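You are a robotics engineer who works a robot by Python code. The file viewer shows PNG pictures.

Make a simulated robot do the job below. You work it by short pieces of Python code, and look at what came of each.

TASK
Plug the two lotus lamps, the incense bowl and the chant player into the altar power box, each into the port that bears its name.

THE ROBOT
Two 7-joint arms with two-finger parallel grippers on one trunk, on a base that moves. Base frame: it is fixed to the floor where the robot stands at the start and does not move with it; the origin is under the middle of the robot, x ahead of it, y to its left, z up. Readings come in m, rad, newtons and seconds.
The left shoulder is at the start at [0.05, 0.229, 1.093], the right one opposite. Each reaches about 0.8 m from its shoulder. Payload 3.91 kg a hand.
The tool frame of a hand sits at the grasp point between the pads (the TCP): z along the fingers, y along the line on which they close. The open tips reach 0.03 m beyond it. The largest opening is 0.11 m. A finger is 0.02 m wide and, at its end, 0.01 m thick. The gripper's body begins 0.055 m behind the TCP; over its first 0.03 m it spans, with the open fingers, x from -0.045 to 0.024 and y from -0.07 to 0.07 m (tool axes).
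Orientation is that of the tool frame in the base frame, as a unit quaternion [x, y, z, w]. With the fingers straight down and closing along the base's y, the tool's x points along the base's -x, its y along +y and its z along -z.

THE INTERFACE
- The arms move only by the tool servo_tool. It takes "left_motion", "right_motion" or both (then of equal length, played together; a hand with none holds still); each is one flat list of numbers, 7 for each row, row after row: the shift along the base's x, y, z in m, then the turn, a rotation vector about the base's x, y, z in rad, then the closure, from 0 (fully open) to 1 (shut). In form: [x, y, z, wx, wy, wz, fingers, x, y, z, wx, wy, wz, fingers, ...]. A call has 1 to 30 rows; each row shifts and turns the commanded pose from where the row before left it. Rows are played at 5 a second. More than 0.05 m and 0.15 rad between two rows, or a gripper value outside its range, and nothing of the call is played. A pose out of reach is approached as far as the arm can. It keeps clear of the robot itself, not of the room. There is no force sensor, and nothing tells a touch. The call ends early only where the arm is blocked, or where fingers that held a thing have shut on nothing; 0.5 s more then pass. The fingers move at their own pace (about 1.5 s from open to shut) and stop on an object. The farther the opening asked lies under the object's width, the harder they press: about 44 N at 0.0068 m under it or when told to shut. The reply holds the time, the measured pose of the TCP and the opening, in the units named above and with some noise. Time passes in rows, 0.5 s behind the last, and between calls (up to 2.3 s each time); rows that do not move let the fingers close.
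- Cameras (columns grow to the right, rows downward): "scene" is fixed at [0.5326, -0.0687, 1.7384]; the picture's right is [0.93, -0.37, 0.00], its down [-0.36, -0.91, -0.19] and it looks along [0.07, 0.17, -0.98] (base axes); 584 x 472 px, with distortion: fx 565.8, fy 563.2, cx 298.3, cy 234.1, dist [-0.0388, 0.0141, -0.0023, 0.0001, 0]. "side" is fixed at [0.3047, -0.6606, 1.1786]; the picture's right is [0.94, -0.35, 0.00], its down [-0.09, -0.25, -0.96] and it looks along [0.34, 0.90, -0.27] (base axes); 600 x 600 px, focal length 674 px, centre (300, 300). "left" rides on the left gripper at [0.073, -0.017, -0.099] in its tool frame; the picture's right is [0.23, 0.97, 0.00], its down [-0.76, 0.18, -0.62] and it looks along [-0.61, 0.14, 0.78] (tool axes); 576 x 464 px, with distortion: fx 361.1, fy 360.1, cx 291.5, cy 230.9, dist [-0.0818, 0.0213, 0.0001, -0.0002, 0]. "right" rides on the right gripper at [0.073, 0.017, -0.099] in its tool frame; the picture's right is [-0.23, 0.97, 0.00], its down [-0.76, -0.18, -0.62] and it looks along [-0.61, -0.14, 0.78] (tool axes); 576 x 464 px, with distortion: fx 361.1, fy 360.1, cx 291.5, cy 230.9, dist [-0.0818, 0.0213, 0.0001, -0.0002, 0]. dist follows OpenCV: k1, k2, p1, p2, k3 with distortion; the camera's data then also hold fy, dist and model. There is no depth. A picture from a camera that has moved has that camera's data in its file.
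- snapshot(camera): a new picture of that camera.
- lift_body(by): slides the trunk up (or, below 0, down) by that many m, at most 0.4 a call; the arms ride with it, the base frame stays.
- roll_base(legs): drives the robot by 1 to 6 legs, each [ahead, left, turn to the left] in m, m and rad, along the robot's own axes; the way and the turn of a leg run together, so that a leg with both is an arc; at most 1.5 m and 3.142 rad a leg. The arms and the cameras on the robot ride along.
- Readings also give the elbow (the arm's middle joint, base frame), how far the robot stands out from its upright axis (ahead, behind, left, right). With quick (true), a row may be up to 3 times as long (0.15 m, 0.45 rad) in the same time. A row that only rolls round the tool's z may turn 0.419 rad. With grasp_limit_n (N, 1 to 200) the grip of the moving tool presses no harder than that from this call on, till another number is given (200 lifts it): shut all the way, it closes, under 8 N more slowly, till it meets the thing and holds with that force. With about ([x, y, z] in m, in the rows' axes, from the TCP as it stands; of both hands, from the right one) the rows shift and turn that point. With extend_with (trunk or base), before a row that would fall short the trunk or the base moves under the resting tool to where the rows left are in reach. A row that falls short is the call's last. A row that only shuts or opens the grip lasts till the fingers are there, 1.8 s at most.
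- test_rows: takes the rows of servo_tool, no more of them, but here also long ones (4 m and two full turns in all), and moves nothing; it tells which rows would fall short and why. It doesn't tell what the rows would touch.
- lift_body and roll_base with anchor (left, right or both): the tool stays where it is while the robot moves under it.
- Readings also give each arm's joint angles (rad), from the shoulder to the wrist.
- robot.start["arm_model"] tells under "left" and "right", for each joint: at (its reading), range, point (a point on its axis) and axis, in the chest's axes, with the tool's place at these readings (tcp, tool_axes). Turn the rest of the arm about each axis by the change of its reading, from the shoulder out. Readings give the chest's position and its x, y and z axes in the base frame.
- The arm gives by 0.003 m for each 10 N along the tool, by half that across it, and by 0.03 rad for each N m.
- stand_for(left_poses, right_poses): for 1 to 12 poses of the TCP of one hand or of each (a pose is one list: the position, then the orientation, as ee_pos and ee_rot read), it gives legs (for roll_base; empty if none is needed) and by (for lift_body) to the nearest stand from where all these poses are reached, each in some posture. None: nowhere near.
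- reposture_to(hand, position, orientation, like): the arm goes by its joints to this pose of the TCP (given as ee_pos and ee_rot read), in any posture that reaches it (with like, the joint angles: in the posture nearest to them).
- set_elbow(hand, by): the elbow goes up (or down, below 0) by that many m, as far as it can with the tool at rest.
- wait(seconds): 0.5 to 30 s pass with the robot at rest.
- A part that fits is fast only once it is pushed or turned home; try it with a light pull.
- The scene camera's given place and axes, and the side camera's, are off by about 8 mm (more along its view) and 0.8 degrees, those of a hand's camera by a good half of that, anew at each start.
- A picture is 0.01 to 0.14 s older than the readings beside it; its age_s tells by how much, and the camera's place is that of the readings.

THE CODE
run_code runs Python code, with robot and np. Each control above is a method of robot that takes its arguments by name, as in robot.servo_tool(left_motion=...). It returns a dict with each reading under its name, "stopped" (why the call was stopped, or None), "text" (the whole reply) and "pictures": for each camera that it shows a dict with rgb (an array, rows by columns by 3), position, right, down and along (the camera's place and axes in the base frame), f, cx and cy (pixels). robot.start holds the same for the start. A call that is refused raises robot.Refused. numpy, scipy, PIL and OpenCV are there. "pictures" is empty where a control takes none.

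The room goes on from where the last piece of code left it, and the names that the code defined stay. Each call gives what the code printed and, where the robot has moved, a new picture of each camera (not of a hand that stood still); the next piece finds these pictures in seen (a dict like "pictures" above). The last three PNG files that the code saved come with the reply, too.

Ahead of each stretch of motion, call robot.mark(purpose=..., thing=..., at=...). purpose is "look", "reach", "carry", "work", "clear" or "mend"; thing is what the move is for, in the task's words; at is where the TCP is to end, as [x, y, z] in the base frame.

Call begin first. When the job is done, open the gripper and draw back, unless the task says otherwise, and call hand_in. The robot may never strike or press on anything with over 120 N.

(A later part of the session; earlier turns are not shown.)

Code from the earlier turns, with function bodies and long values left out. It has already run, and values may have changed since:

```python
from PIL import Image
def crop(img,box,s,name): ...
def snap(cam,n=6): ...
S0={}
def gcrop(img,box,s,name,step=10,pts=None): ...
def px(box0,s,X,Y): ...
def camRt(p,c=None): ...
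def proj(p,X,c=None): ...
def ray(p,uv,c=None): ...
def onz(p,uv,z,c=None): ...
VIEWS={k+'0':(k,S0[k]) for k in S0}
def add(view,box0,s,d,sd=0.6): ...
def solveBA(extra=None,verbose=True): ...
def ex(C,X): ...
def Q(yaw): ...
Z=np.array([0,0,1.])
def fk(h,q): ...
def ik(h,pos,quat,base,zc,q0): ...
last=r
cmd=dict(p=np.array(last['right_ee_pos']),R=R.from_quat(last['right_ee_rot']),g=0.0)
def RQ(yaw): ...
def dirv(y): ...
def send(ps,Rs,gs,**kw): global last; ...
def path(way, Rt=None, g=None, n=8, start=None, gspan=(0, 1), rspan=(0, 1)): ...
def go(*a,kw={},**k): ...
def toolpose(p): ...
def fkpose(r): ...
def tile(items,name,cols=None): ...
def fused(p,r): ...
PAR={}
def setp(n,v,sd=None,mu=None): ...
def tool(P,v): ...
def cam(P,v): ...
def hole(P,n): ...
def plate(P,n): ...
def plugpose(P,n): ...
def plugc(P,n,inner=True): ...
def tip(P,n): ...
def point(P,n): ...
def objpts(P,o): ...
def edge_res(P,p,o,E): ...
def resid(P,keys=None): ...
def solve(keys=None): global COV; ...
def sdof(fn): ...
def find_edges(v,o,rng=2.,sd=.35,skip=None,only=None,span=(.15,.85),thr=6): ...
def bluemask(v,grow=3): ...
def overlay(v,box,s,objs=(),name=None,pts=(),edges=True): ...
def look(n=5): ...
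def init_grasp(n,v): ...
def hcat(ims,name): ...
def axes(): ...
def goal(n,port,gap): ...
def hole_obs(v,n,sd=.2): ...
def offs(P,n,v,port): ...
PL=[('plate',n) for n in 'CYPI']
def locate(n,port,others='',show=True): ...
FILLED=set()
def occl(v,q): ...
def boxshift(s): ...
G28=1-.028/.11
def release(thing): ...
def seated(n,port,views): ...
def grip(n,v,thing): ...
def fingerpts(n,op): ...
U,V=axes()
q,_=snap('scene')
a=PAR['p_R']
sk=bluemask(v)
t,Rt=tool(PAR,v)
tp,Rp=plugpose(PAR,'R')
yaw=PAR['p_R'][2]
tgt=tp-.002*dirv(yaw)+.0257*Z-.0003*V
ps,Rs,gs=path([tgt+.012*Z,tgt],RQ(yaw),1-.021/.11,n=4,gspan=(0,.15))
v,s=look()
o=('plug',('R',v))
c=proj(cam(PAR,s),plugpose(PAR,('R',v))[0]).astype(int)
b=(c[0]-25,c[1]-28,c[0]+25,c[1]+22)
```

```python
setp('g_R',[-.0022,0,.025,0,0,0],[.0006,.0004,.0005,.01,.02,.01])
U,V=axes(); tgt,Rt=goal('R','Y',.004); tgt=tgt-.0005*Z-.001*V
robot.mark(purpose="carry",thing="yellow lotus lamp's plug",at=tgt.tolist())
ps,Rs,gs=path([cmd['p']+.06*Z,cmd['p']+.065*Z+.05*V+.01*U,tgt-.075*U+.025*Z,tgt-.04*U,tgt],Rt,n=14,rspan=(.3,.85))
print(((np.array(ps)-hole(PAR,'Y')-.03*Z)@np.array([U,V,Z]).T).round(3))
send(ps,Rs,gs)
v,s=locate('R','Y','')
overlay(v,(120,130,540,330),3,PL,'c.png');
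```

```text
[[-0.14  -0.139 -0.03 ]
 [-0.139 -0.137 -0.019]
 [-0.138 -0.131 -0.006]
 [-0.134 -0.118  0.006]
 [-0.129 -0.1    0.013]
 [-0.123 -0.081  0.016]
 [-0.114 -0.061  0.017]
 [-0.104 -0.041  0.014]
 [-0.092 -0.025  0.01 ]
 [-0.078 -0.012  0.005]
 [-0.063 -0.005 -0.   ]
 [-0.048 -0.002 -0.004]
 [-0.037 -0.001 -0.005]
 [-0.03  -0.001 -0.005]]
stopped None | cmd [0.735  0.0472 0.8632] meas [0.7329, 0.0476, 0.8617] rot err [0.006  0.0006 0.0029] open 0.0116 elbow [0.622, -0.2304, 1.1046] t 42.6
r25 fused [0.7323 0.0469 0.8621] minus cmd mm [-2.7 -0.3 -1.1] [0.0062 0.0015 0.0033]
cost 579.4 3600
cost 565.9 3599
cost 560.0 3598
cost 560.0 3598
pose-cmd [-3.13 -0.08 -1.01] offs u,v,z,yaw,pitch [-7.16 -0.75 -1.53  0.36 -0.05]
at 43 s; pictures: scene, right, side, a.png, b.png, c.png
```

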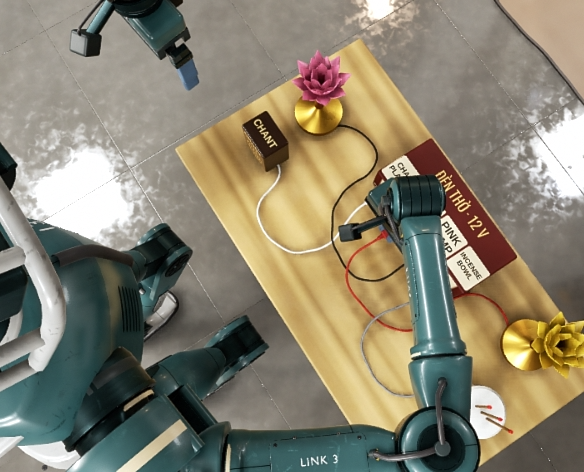

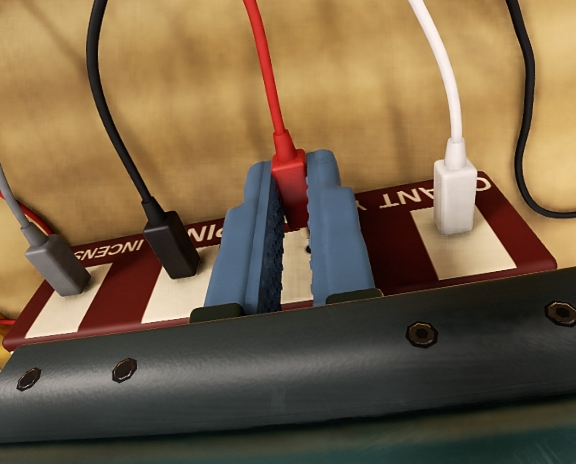

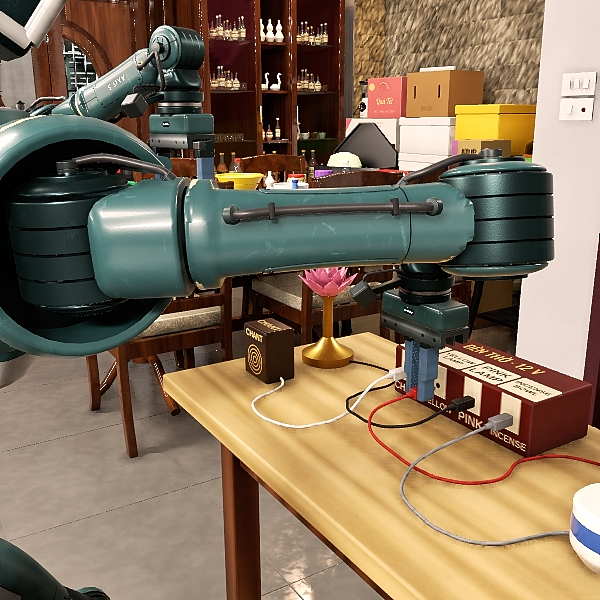

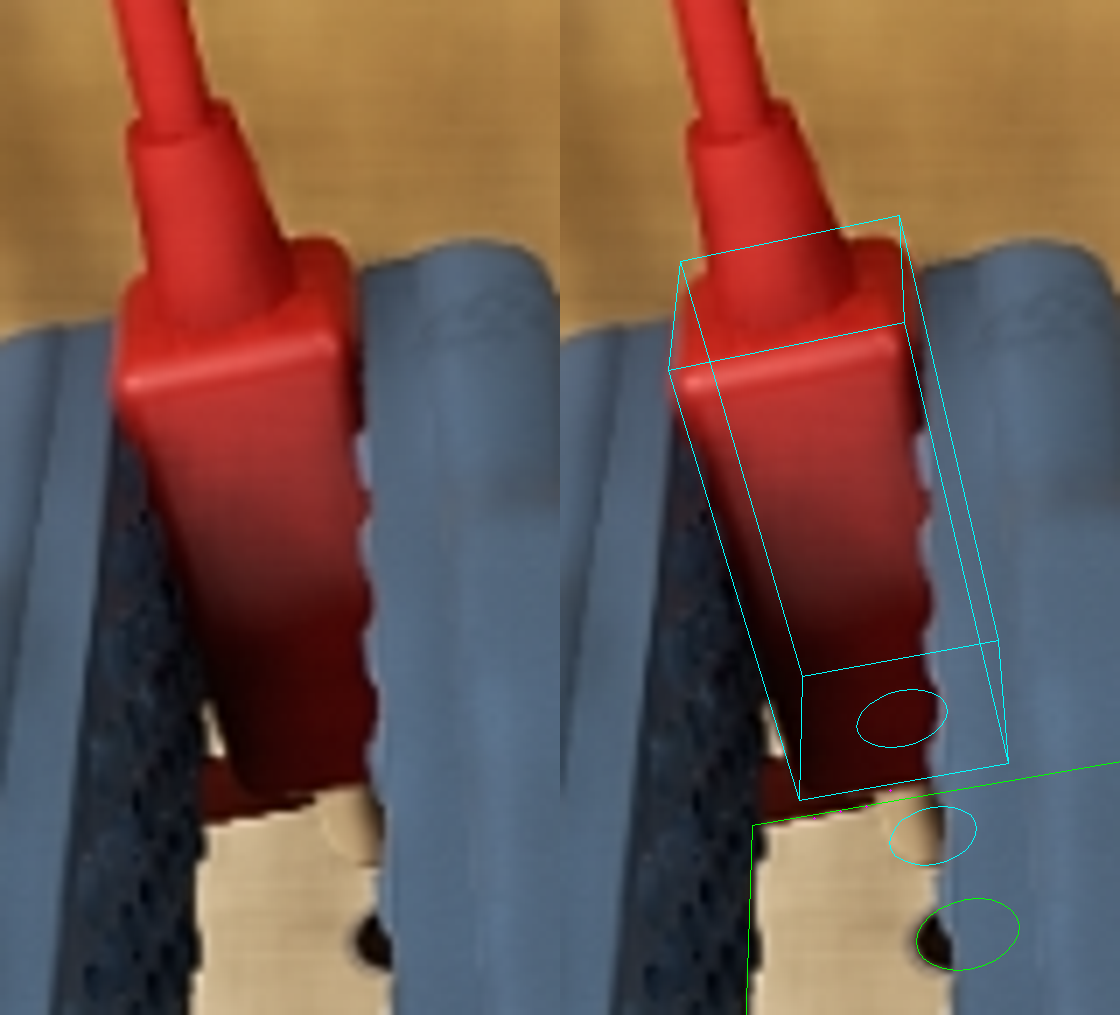

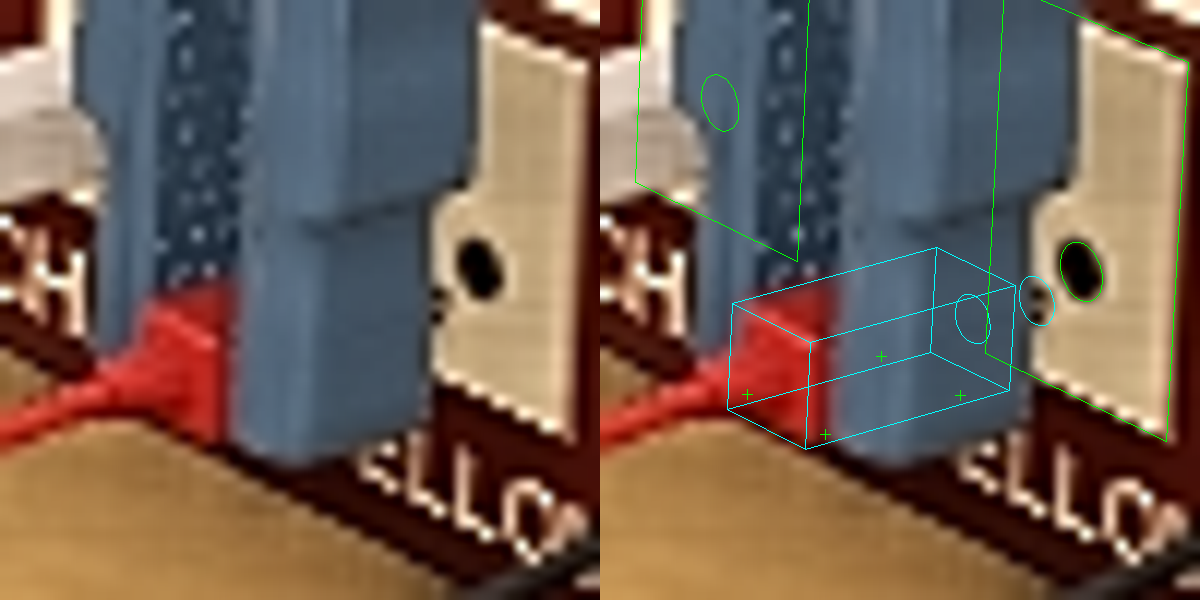

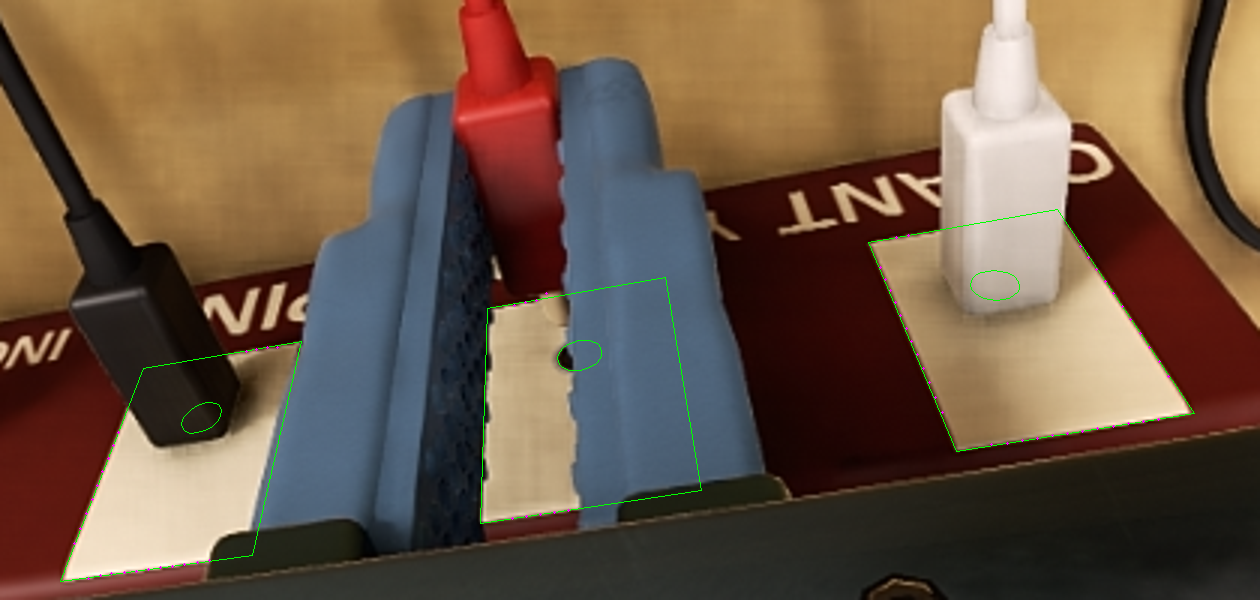

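```python
seated('W','C',[v])
p0=cmd['p']+.0008*V+.002*Z
robot.mark(purpose="work",thing="yellow lotus lamp's plug",at=(p0+.0152*U).tolist())
send([p0+d*U for d in (.0025,.0055,.0085,.0113)],[cmd['R']]*4,[1.]*4)
v,s=locate('R','Y',''); boxshift(s)
```

```text
cost 575.9 3657
cost 574.3 3658
W centre from hole [-15.1664  -0.1368   0.4115   0.5943  -0.743 ] [0.6929 0.3696 0.9279 0.615  1.2817]
stopped None | cmd [0.7459 0.0502 0.8652] meas [0.7424, 0.0497, 0.8634] rot err [0.0014 0.0062 0.0009] open 0.0116 elbow [0.6263, -0.2213, 1.1043] t 43.6
r26 fused [0.7409 0.0493 0.8636] minus cmd mm [-5.  -0.9 -1.5] [0.0021 0.0056 0.0009]
cost 607.5 3777
cost 600.8 3777
cost 600.8 3777
cost 600.8 3777
pose-cmd [-5.73  0.09 -1.11] offs u,v,z,yaw,pitch [ 1.43  0.06  0.25  0.24 -0.31]
box shift px [ 0.06 -0.05] 0.99
at 44 s; pictures: scene, right, side, a.png, b.png
```

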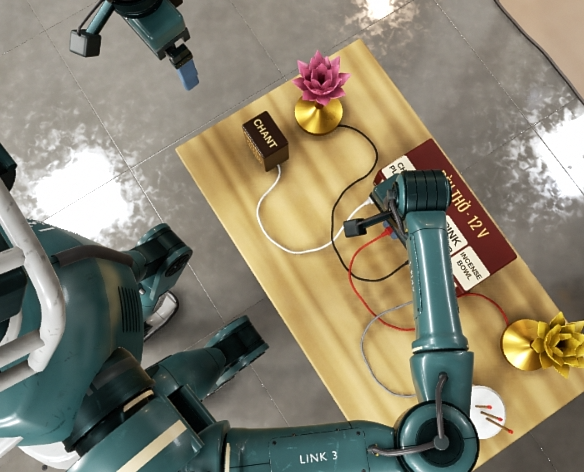

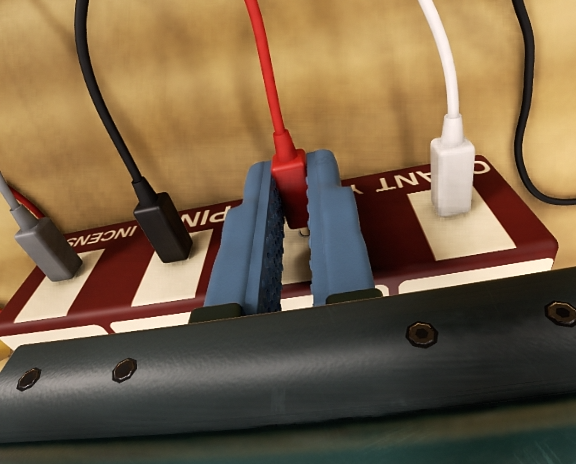

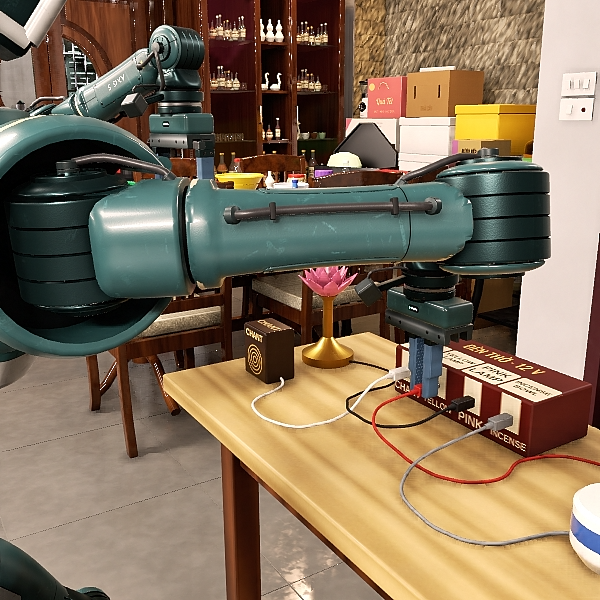

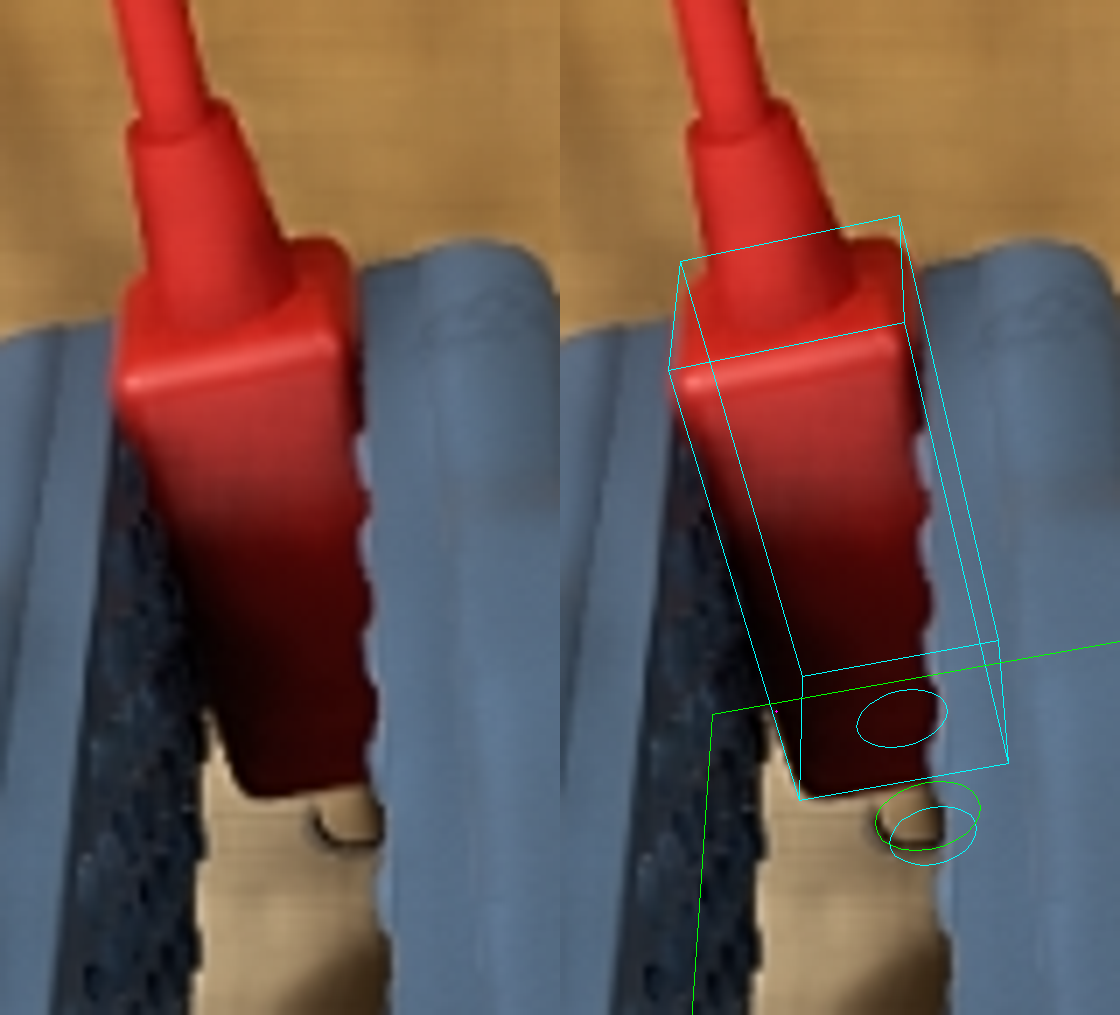

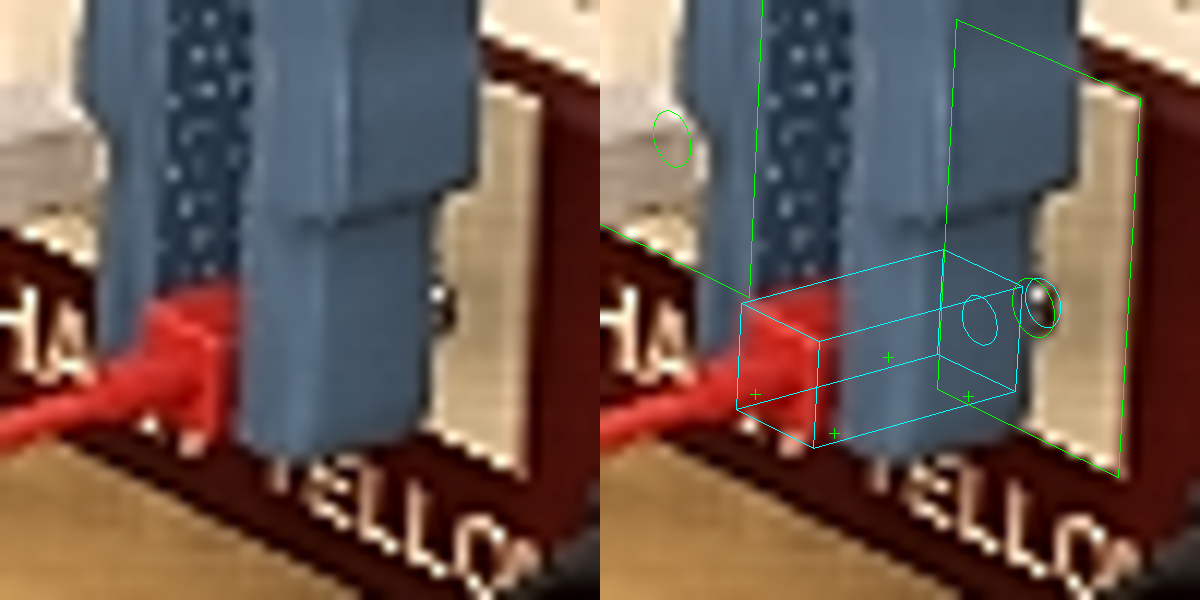

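```python
p0=cmd['p'].copy(); D=.0124*U-.0006*Z
send([p0+f*D for f in (.2,.45,.7,.9,1)],[cmd['R']]*5,[1.]*5)
v,s=locate('R','Y','',show=False); boxshift(s); print(last['chest axes'][2])
overlay(v,(255,115,335,260),5,[('plug',('R',v))]+PL,'a.png');
```

```text
stopped None | cmd [0.7581 0.0526 0.8646] meas [0.7469, 0.052, 0.8645] rot err [-0.0074  0.0133  0.0009] open 0.0116 elbow [0.6251, -0.2146, 1.1017] t 44.8
r27 fused [0.7469 0.0514 0.8638] minus cmd mm [-11.2  -1.3  -0.7] [-0.0062  0.0152  0.0007]
cost 635.6 3894
cost 619.5 3893
cost 619.5 3893
cost 619.5 3893
pose-cmd [-11.07   0.4   -0.33] offs u,v,z,yaw,pitch [ 8.23  0.19  0.15  0.15 -0.92]
box shift px [ 0.08 -0.05] 0.991
[-0.0022, -0.0008, 1.0]
at 45 s; pictures: scene, right, side, a.png
```

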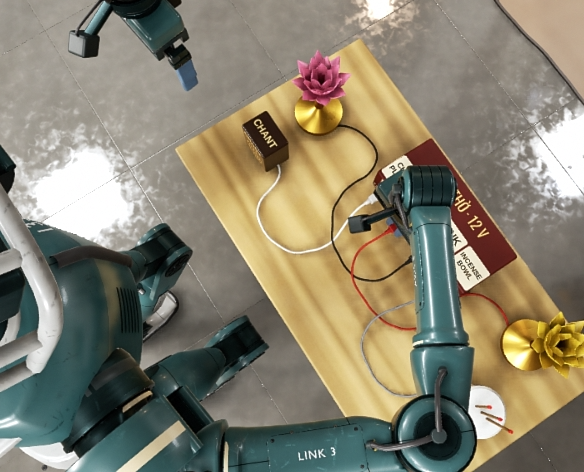

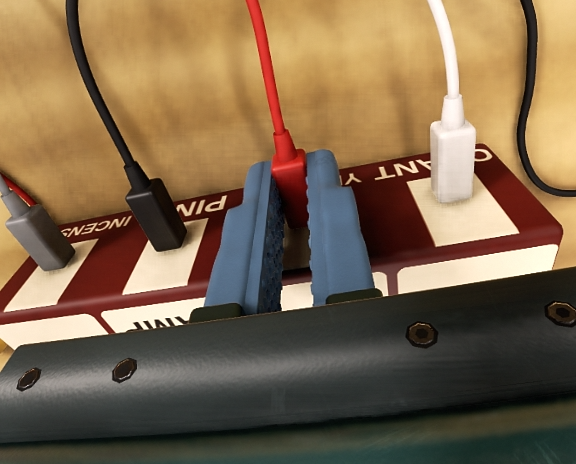

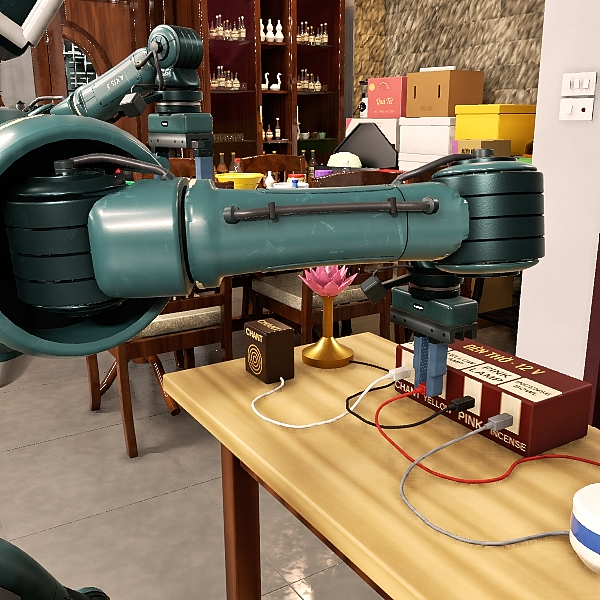

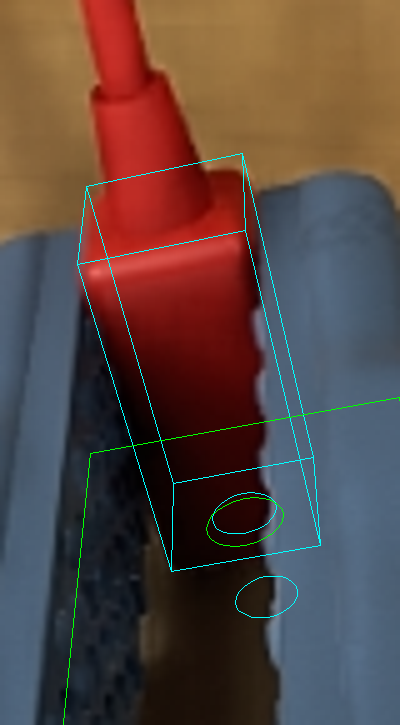

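```python
tgt=cmd['p']-.0103*U+.0009*Z
robot.mark(purpose="work",thing="yellow lotus lamp's plug",at=tgt.tolist())
go([tgt],n=3)
v,s=locate('R','Y','',show=False); boxshift(s); print(last['chest axes'][2])
```

```text
stopped None | cmd [0.748  0.0506 0.8655] meas [0.7466, 0.0519, 0.8642] rot err [ 0.      0.     -0.0011] open 0.0116 elbow [0.6262, -0.2195, 1.1022] t 45.6
r28 fused [0.7474 0.051  0.8636] minus cmd mm [-0.6  0.4 -1.9] [-0.0001  0.001  -0.0022]
cost 641.0 4007
cost 641.5 4009
cost 641.5 4009
cost 641.5 4009
pose-cmd [-1.13  0.39 -1.48] offs u,v,z,yaw,pitch [ 8.24  0.19  0.29  0.05 -0.08]
box shift px [ 0.07 -0.05] 0.991
[0.0002, -0.0003, 1.0]
at 46 s; pictures: scene, side
```

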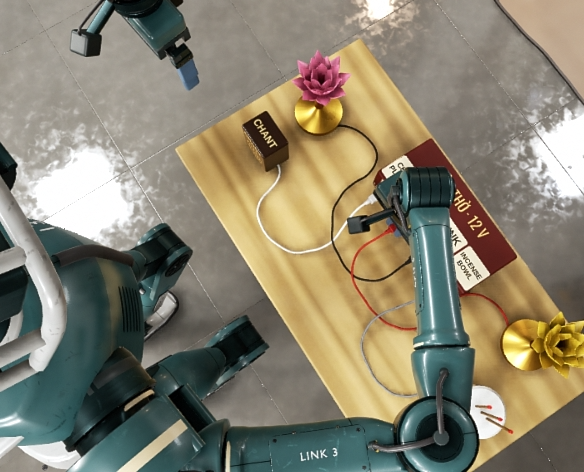

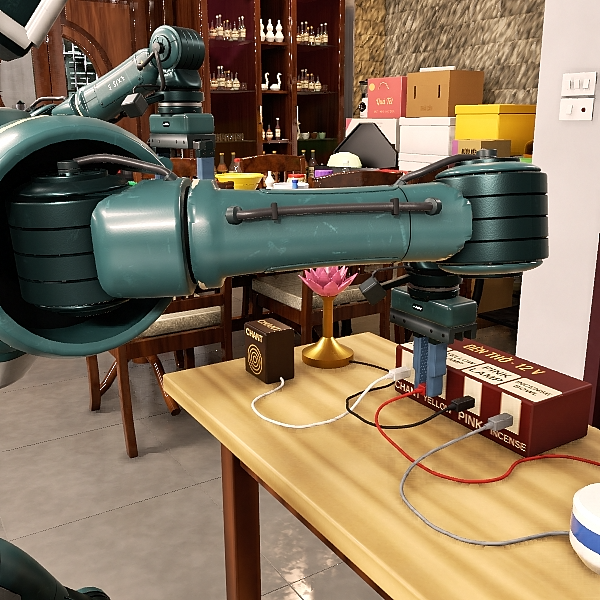

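```python
FILLED.add('Y')
release("yellow lotus lamp's plug")
tgt=cmd['p']+.15*Z-.14*U-.03*V
robot.mark(purpose="clear",thing="altar power box",at=tgt.tolist())
go([cmd['p']+.06*Z,cmd['p']+.11*Z-.02*U,tgt],g=0.,n=10,gspan=(.2,.85))
v,s=look(); sk=bluemask(v)
for rng in (4,2):
    for m in 'CYPI': find_edges(v,('plate',m),rng,.25,lambda q: sk(q) or occl(v,q))
    solve(['t_'+v])
q,_=snap('scene'); VIEWS['cend']=('scene',q)
for n,port in (('W','C'),('R','Y'),('K','P'),('G','I')): seated(n+'2',port,[v,s,'cend'])
boxshift(s)
overlay(s,(370,335,600,490),5,name='a.png'); overlay(v,(130,60,450,300),4,name='b.png')
hcat([Image.fromarray(S0['scene']['rgb']),Image.fromarray(q['rgb'])],'c.png')
```

```text
stopped None | cmd [0.7498 0.051  0.8655] meas [0.7472, 0.0526, 0.8646] rot err [ 0.0002 -0.002  -0.0011] open 0.0277 elbow [0.6249, -0.2159, 1.1044] t 46.4
stopped None | cmd [ 0.6184 -0.0059  1.0155] meas [0.6136, -0.0063, 1.0144] rot err [ 0.0022 -0.0018  0.0009] open 0.1101 elbow [0.5778, -0.304, 1.1654] t 48.8
r29 fused [ 0.6145 -0.006   1.0142] minus cmd mm [-3.8 -0.1 -1.2] [ 0.0027 -0.0027  0.    ]
cost 651.6 4162
cost 651.5 4163
cost 701.1 4259
cost 690.6 4258
W2 centre from hole [-14.954   -0.0235  -0.0978   0.974    0.7194] [0.4679 0.1966 0.3724 0.8551 1.4857]
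cost 725.3 4353
cost 711.9 4352
R2 centre from hole [-14.9674   0.2542   0.1872  -0.3457   0.6951] [0.4589 0.1442 0.2873 0.7019 1.2562]
cost 763.2 4453
cost 738.9 4453
K2 centre from hole [-15.1669   0.1295   0.2125  -0.1018  -0.4924] [0.3347 0.1353 0.2544 0.7053 1.1841]
cost 775.7 4553
cost 775.1 4555
G2 centre from hole [-1.52632e+01  2.51600e-01  3.60000e-03 -7.43000e-02  1.31540e+00] [0.2782 0.1457 0.2402 0.8316 1.3623]
box shift px [ 0.11 -0.1 ] 0.993
at 49 s; pictures: scene, right, side, a.png, b.png, c.png
```

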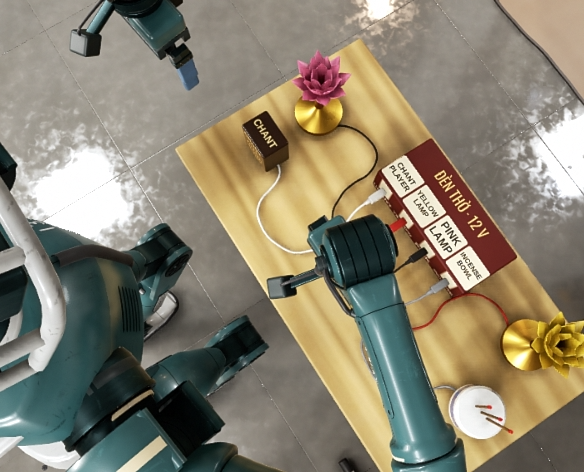

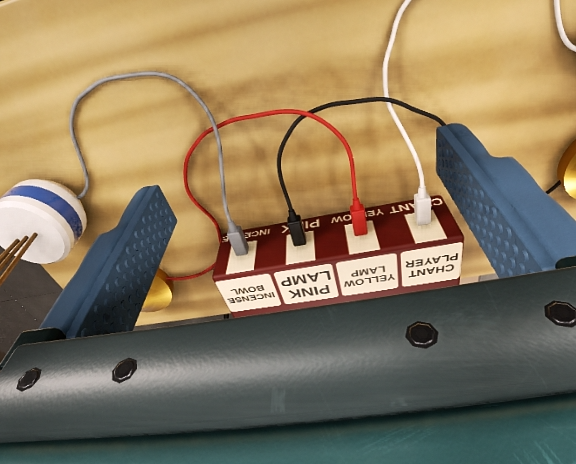

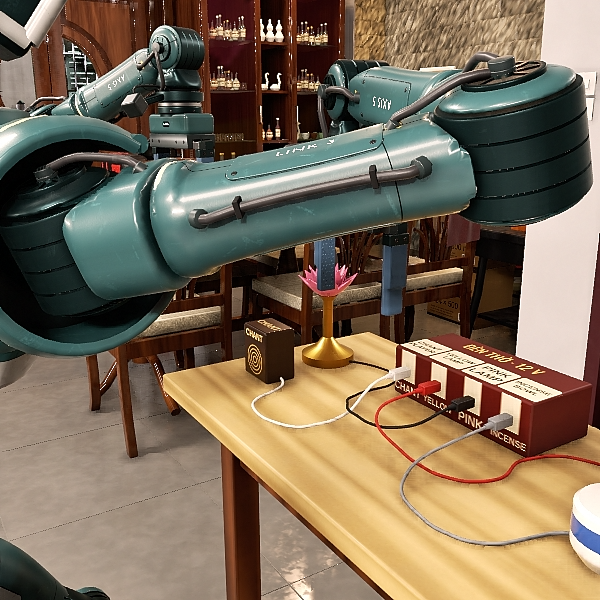

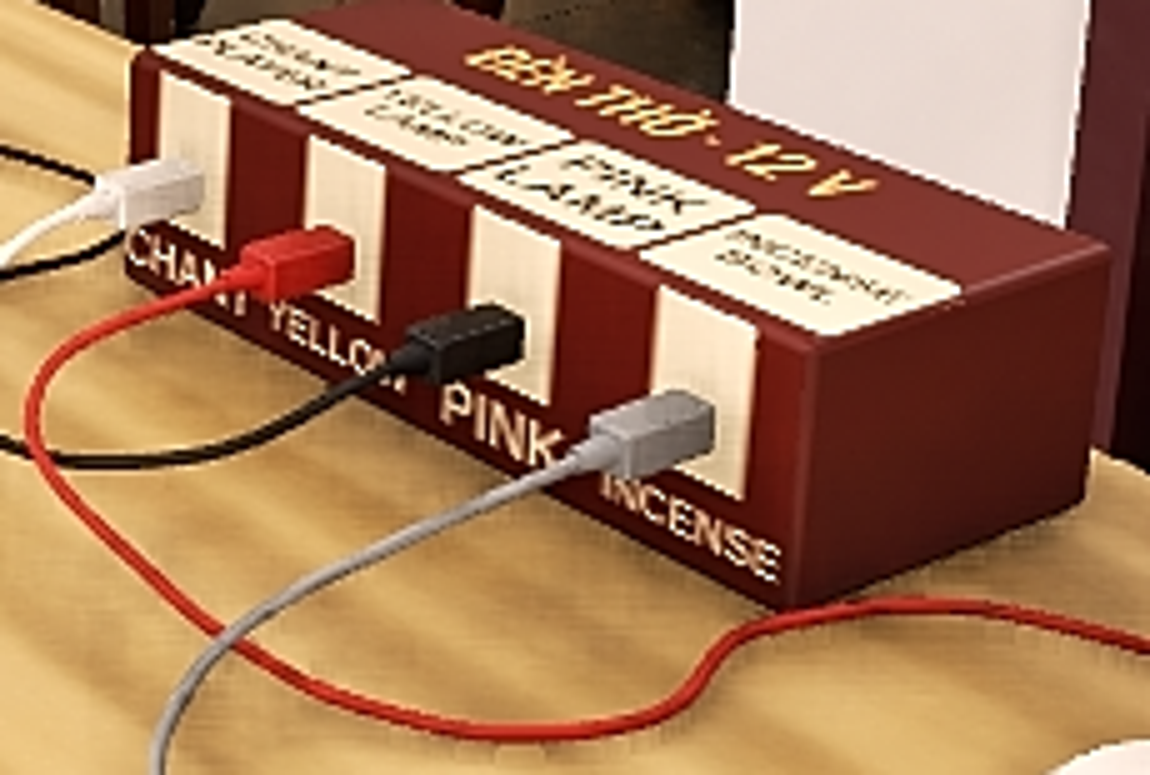

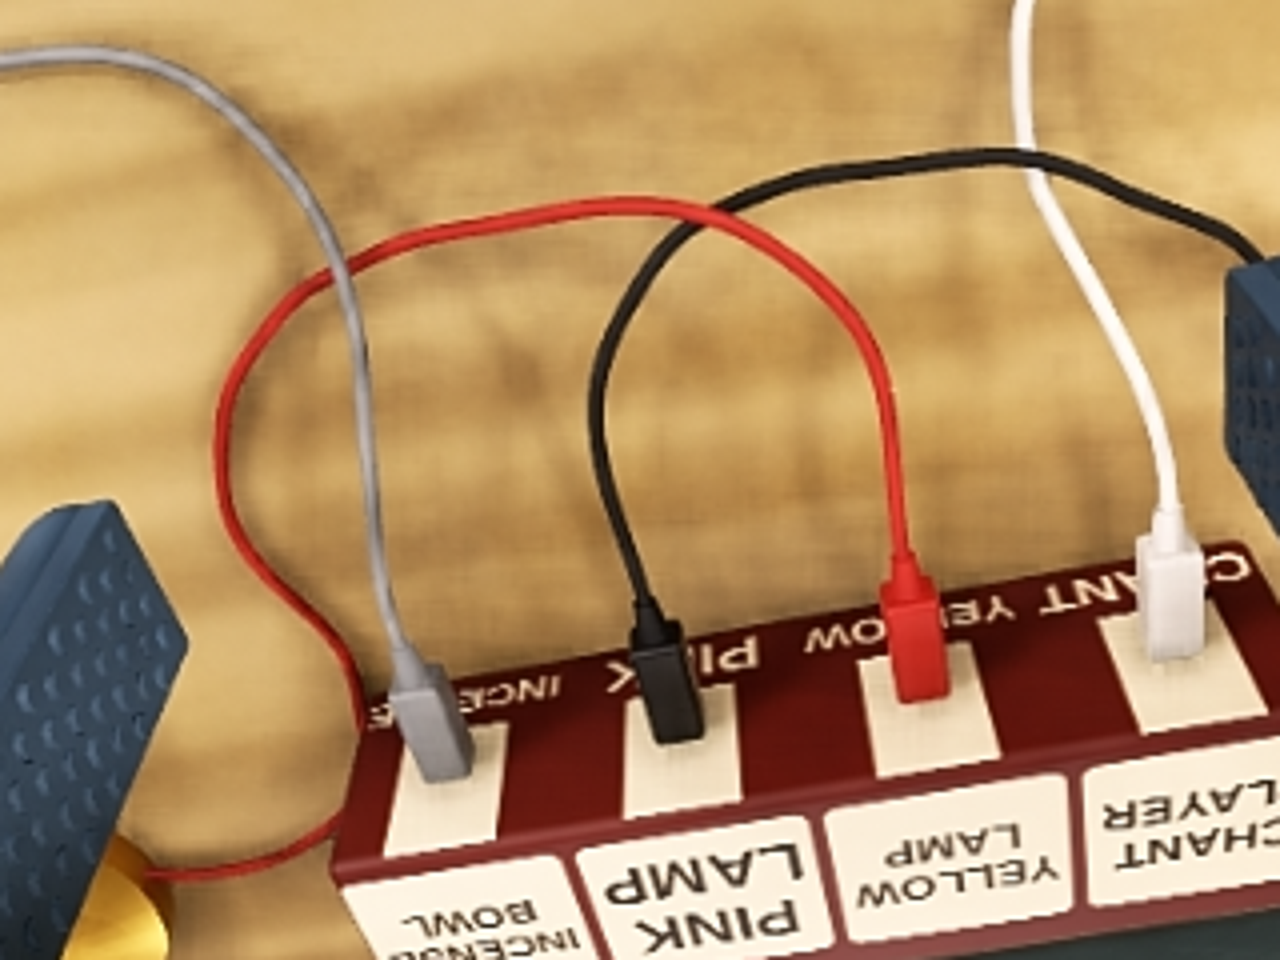

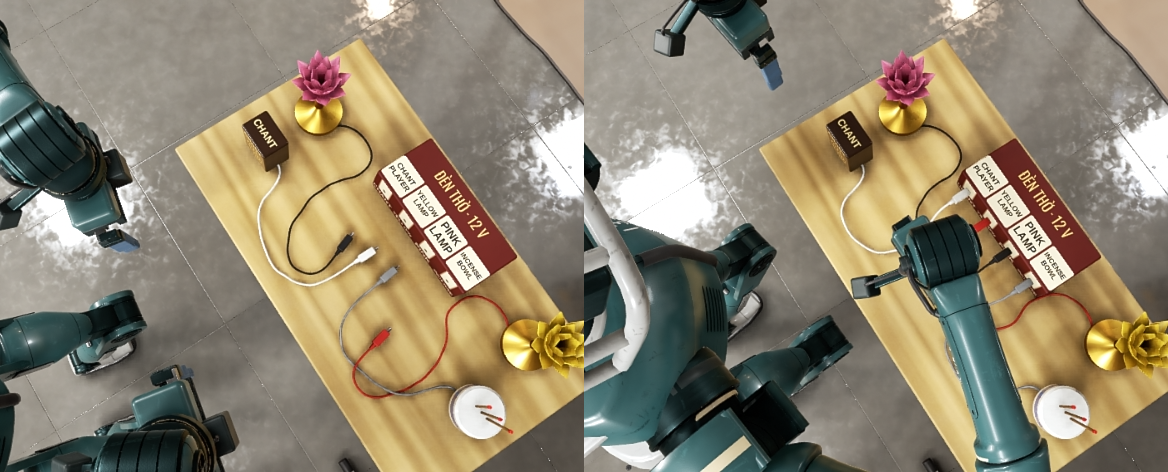

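Request:
hand_in()

```text
Handed in.
```

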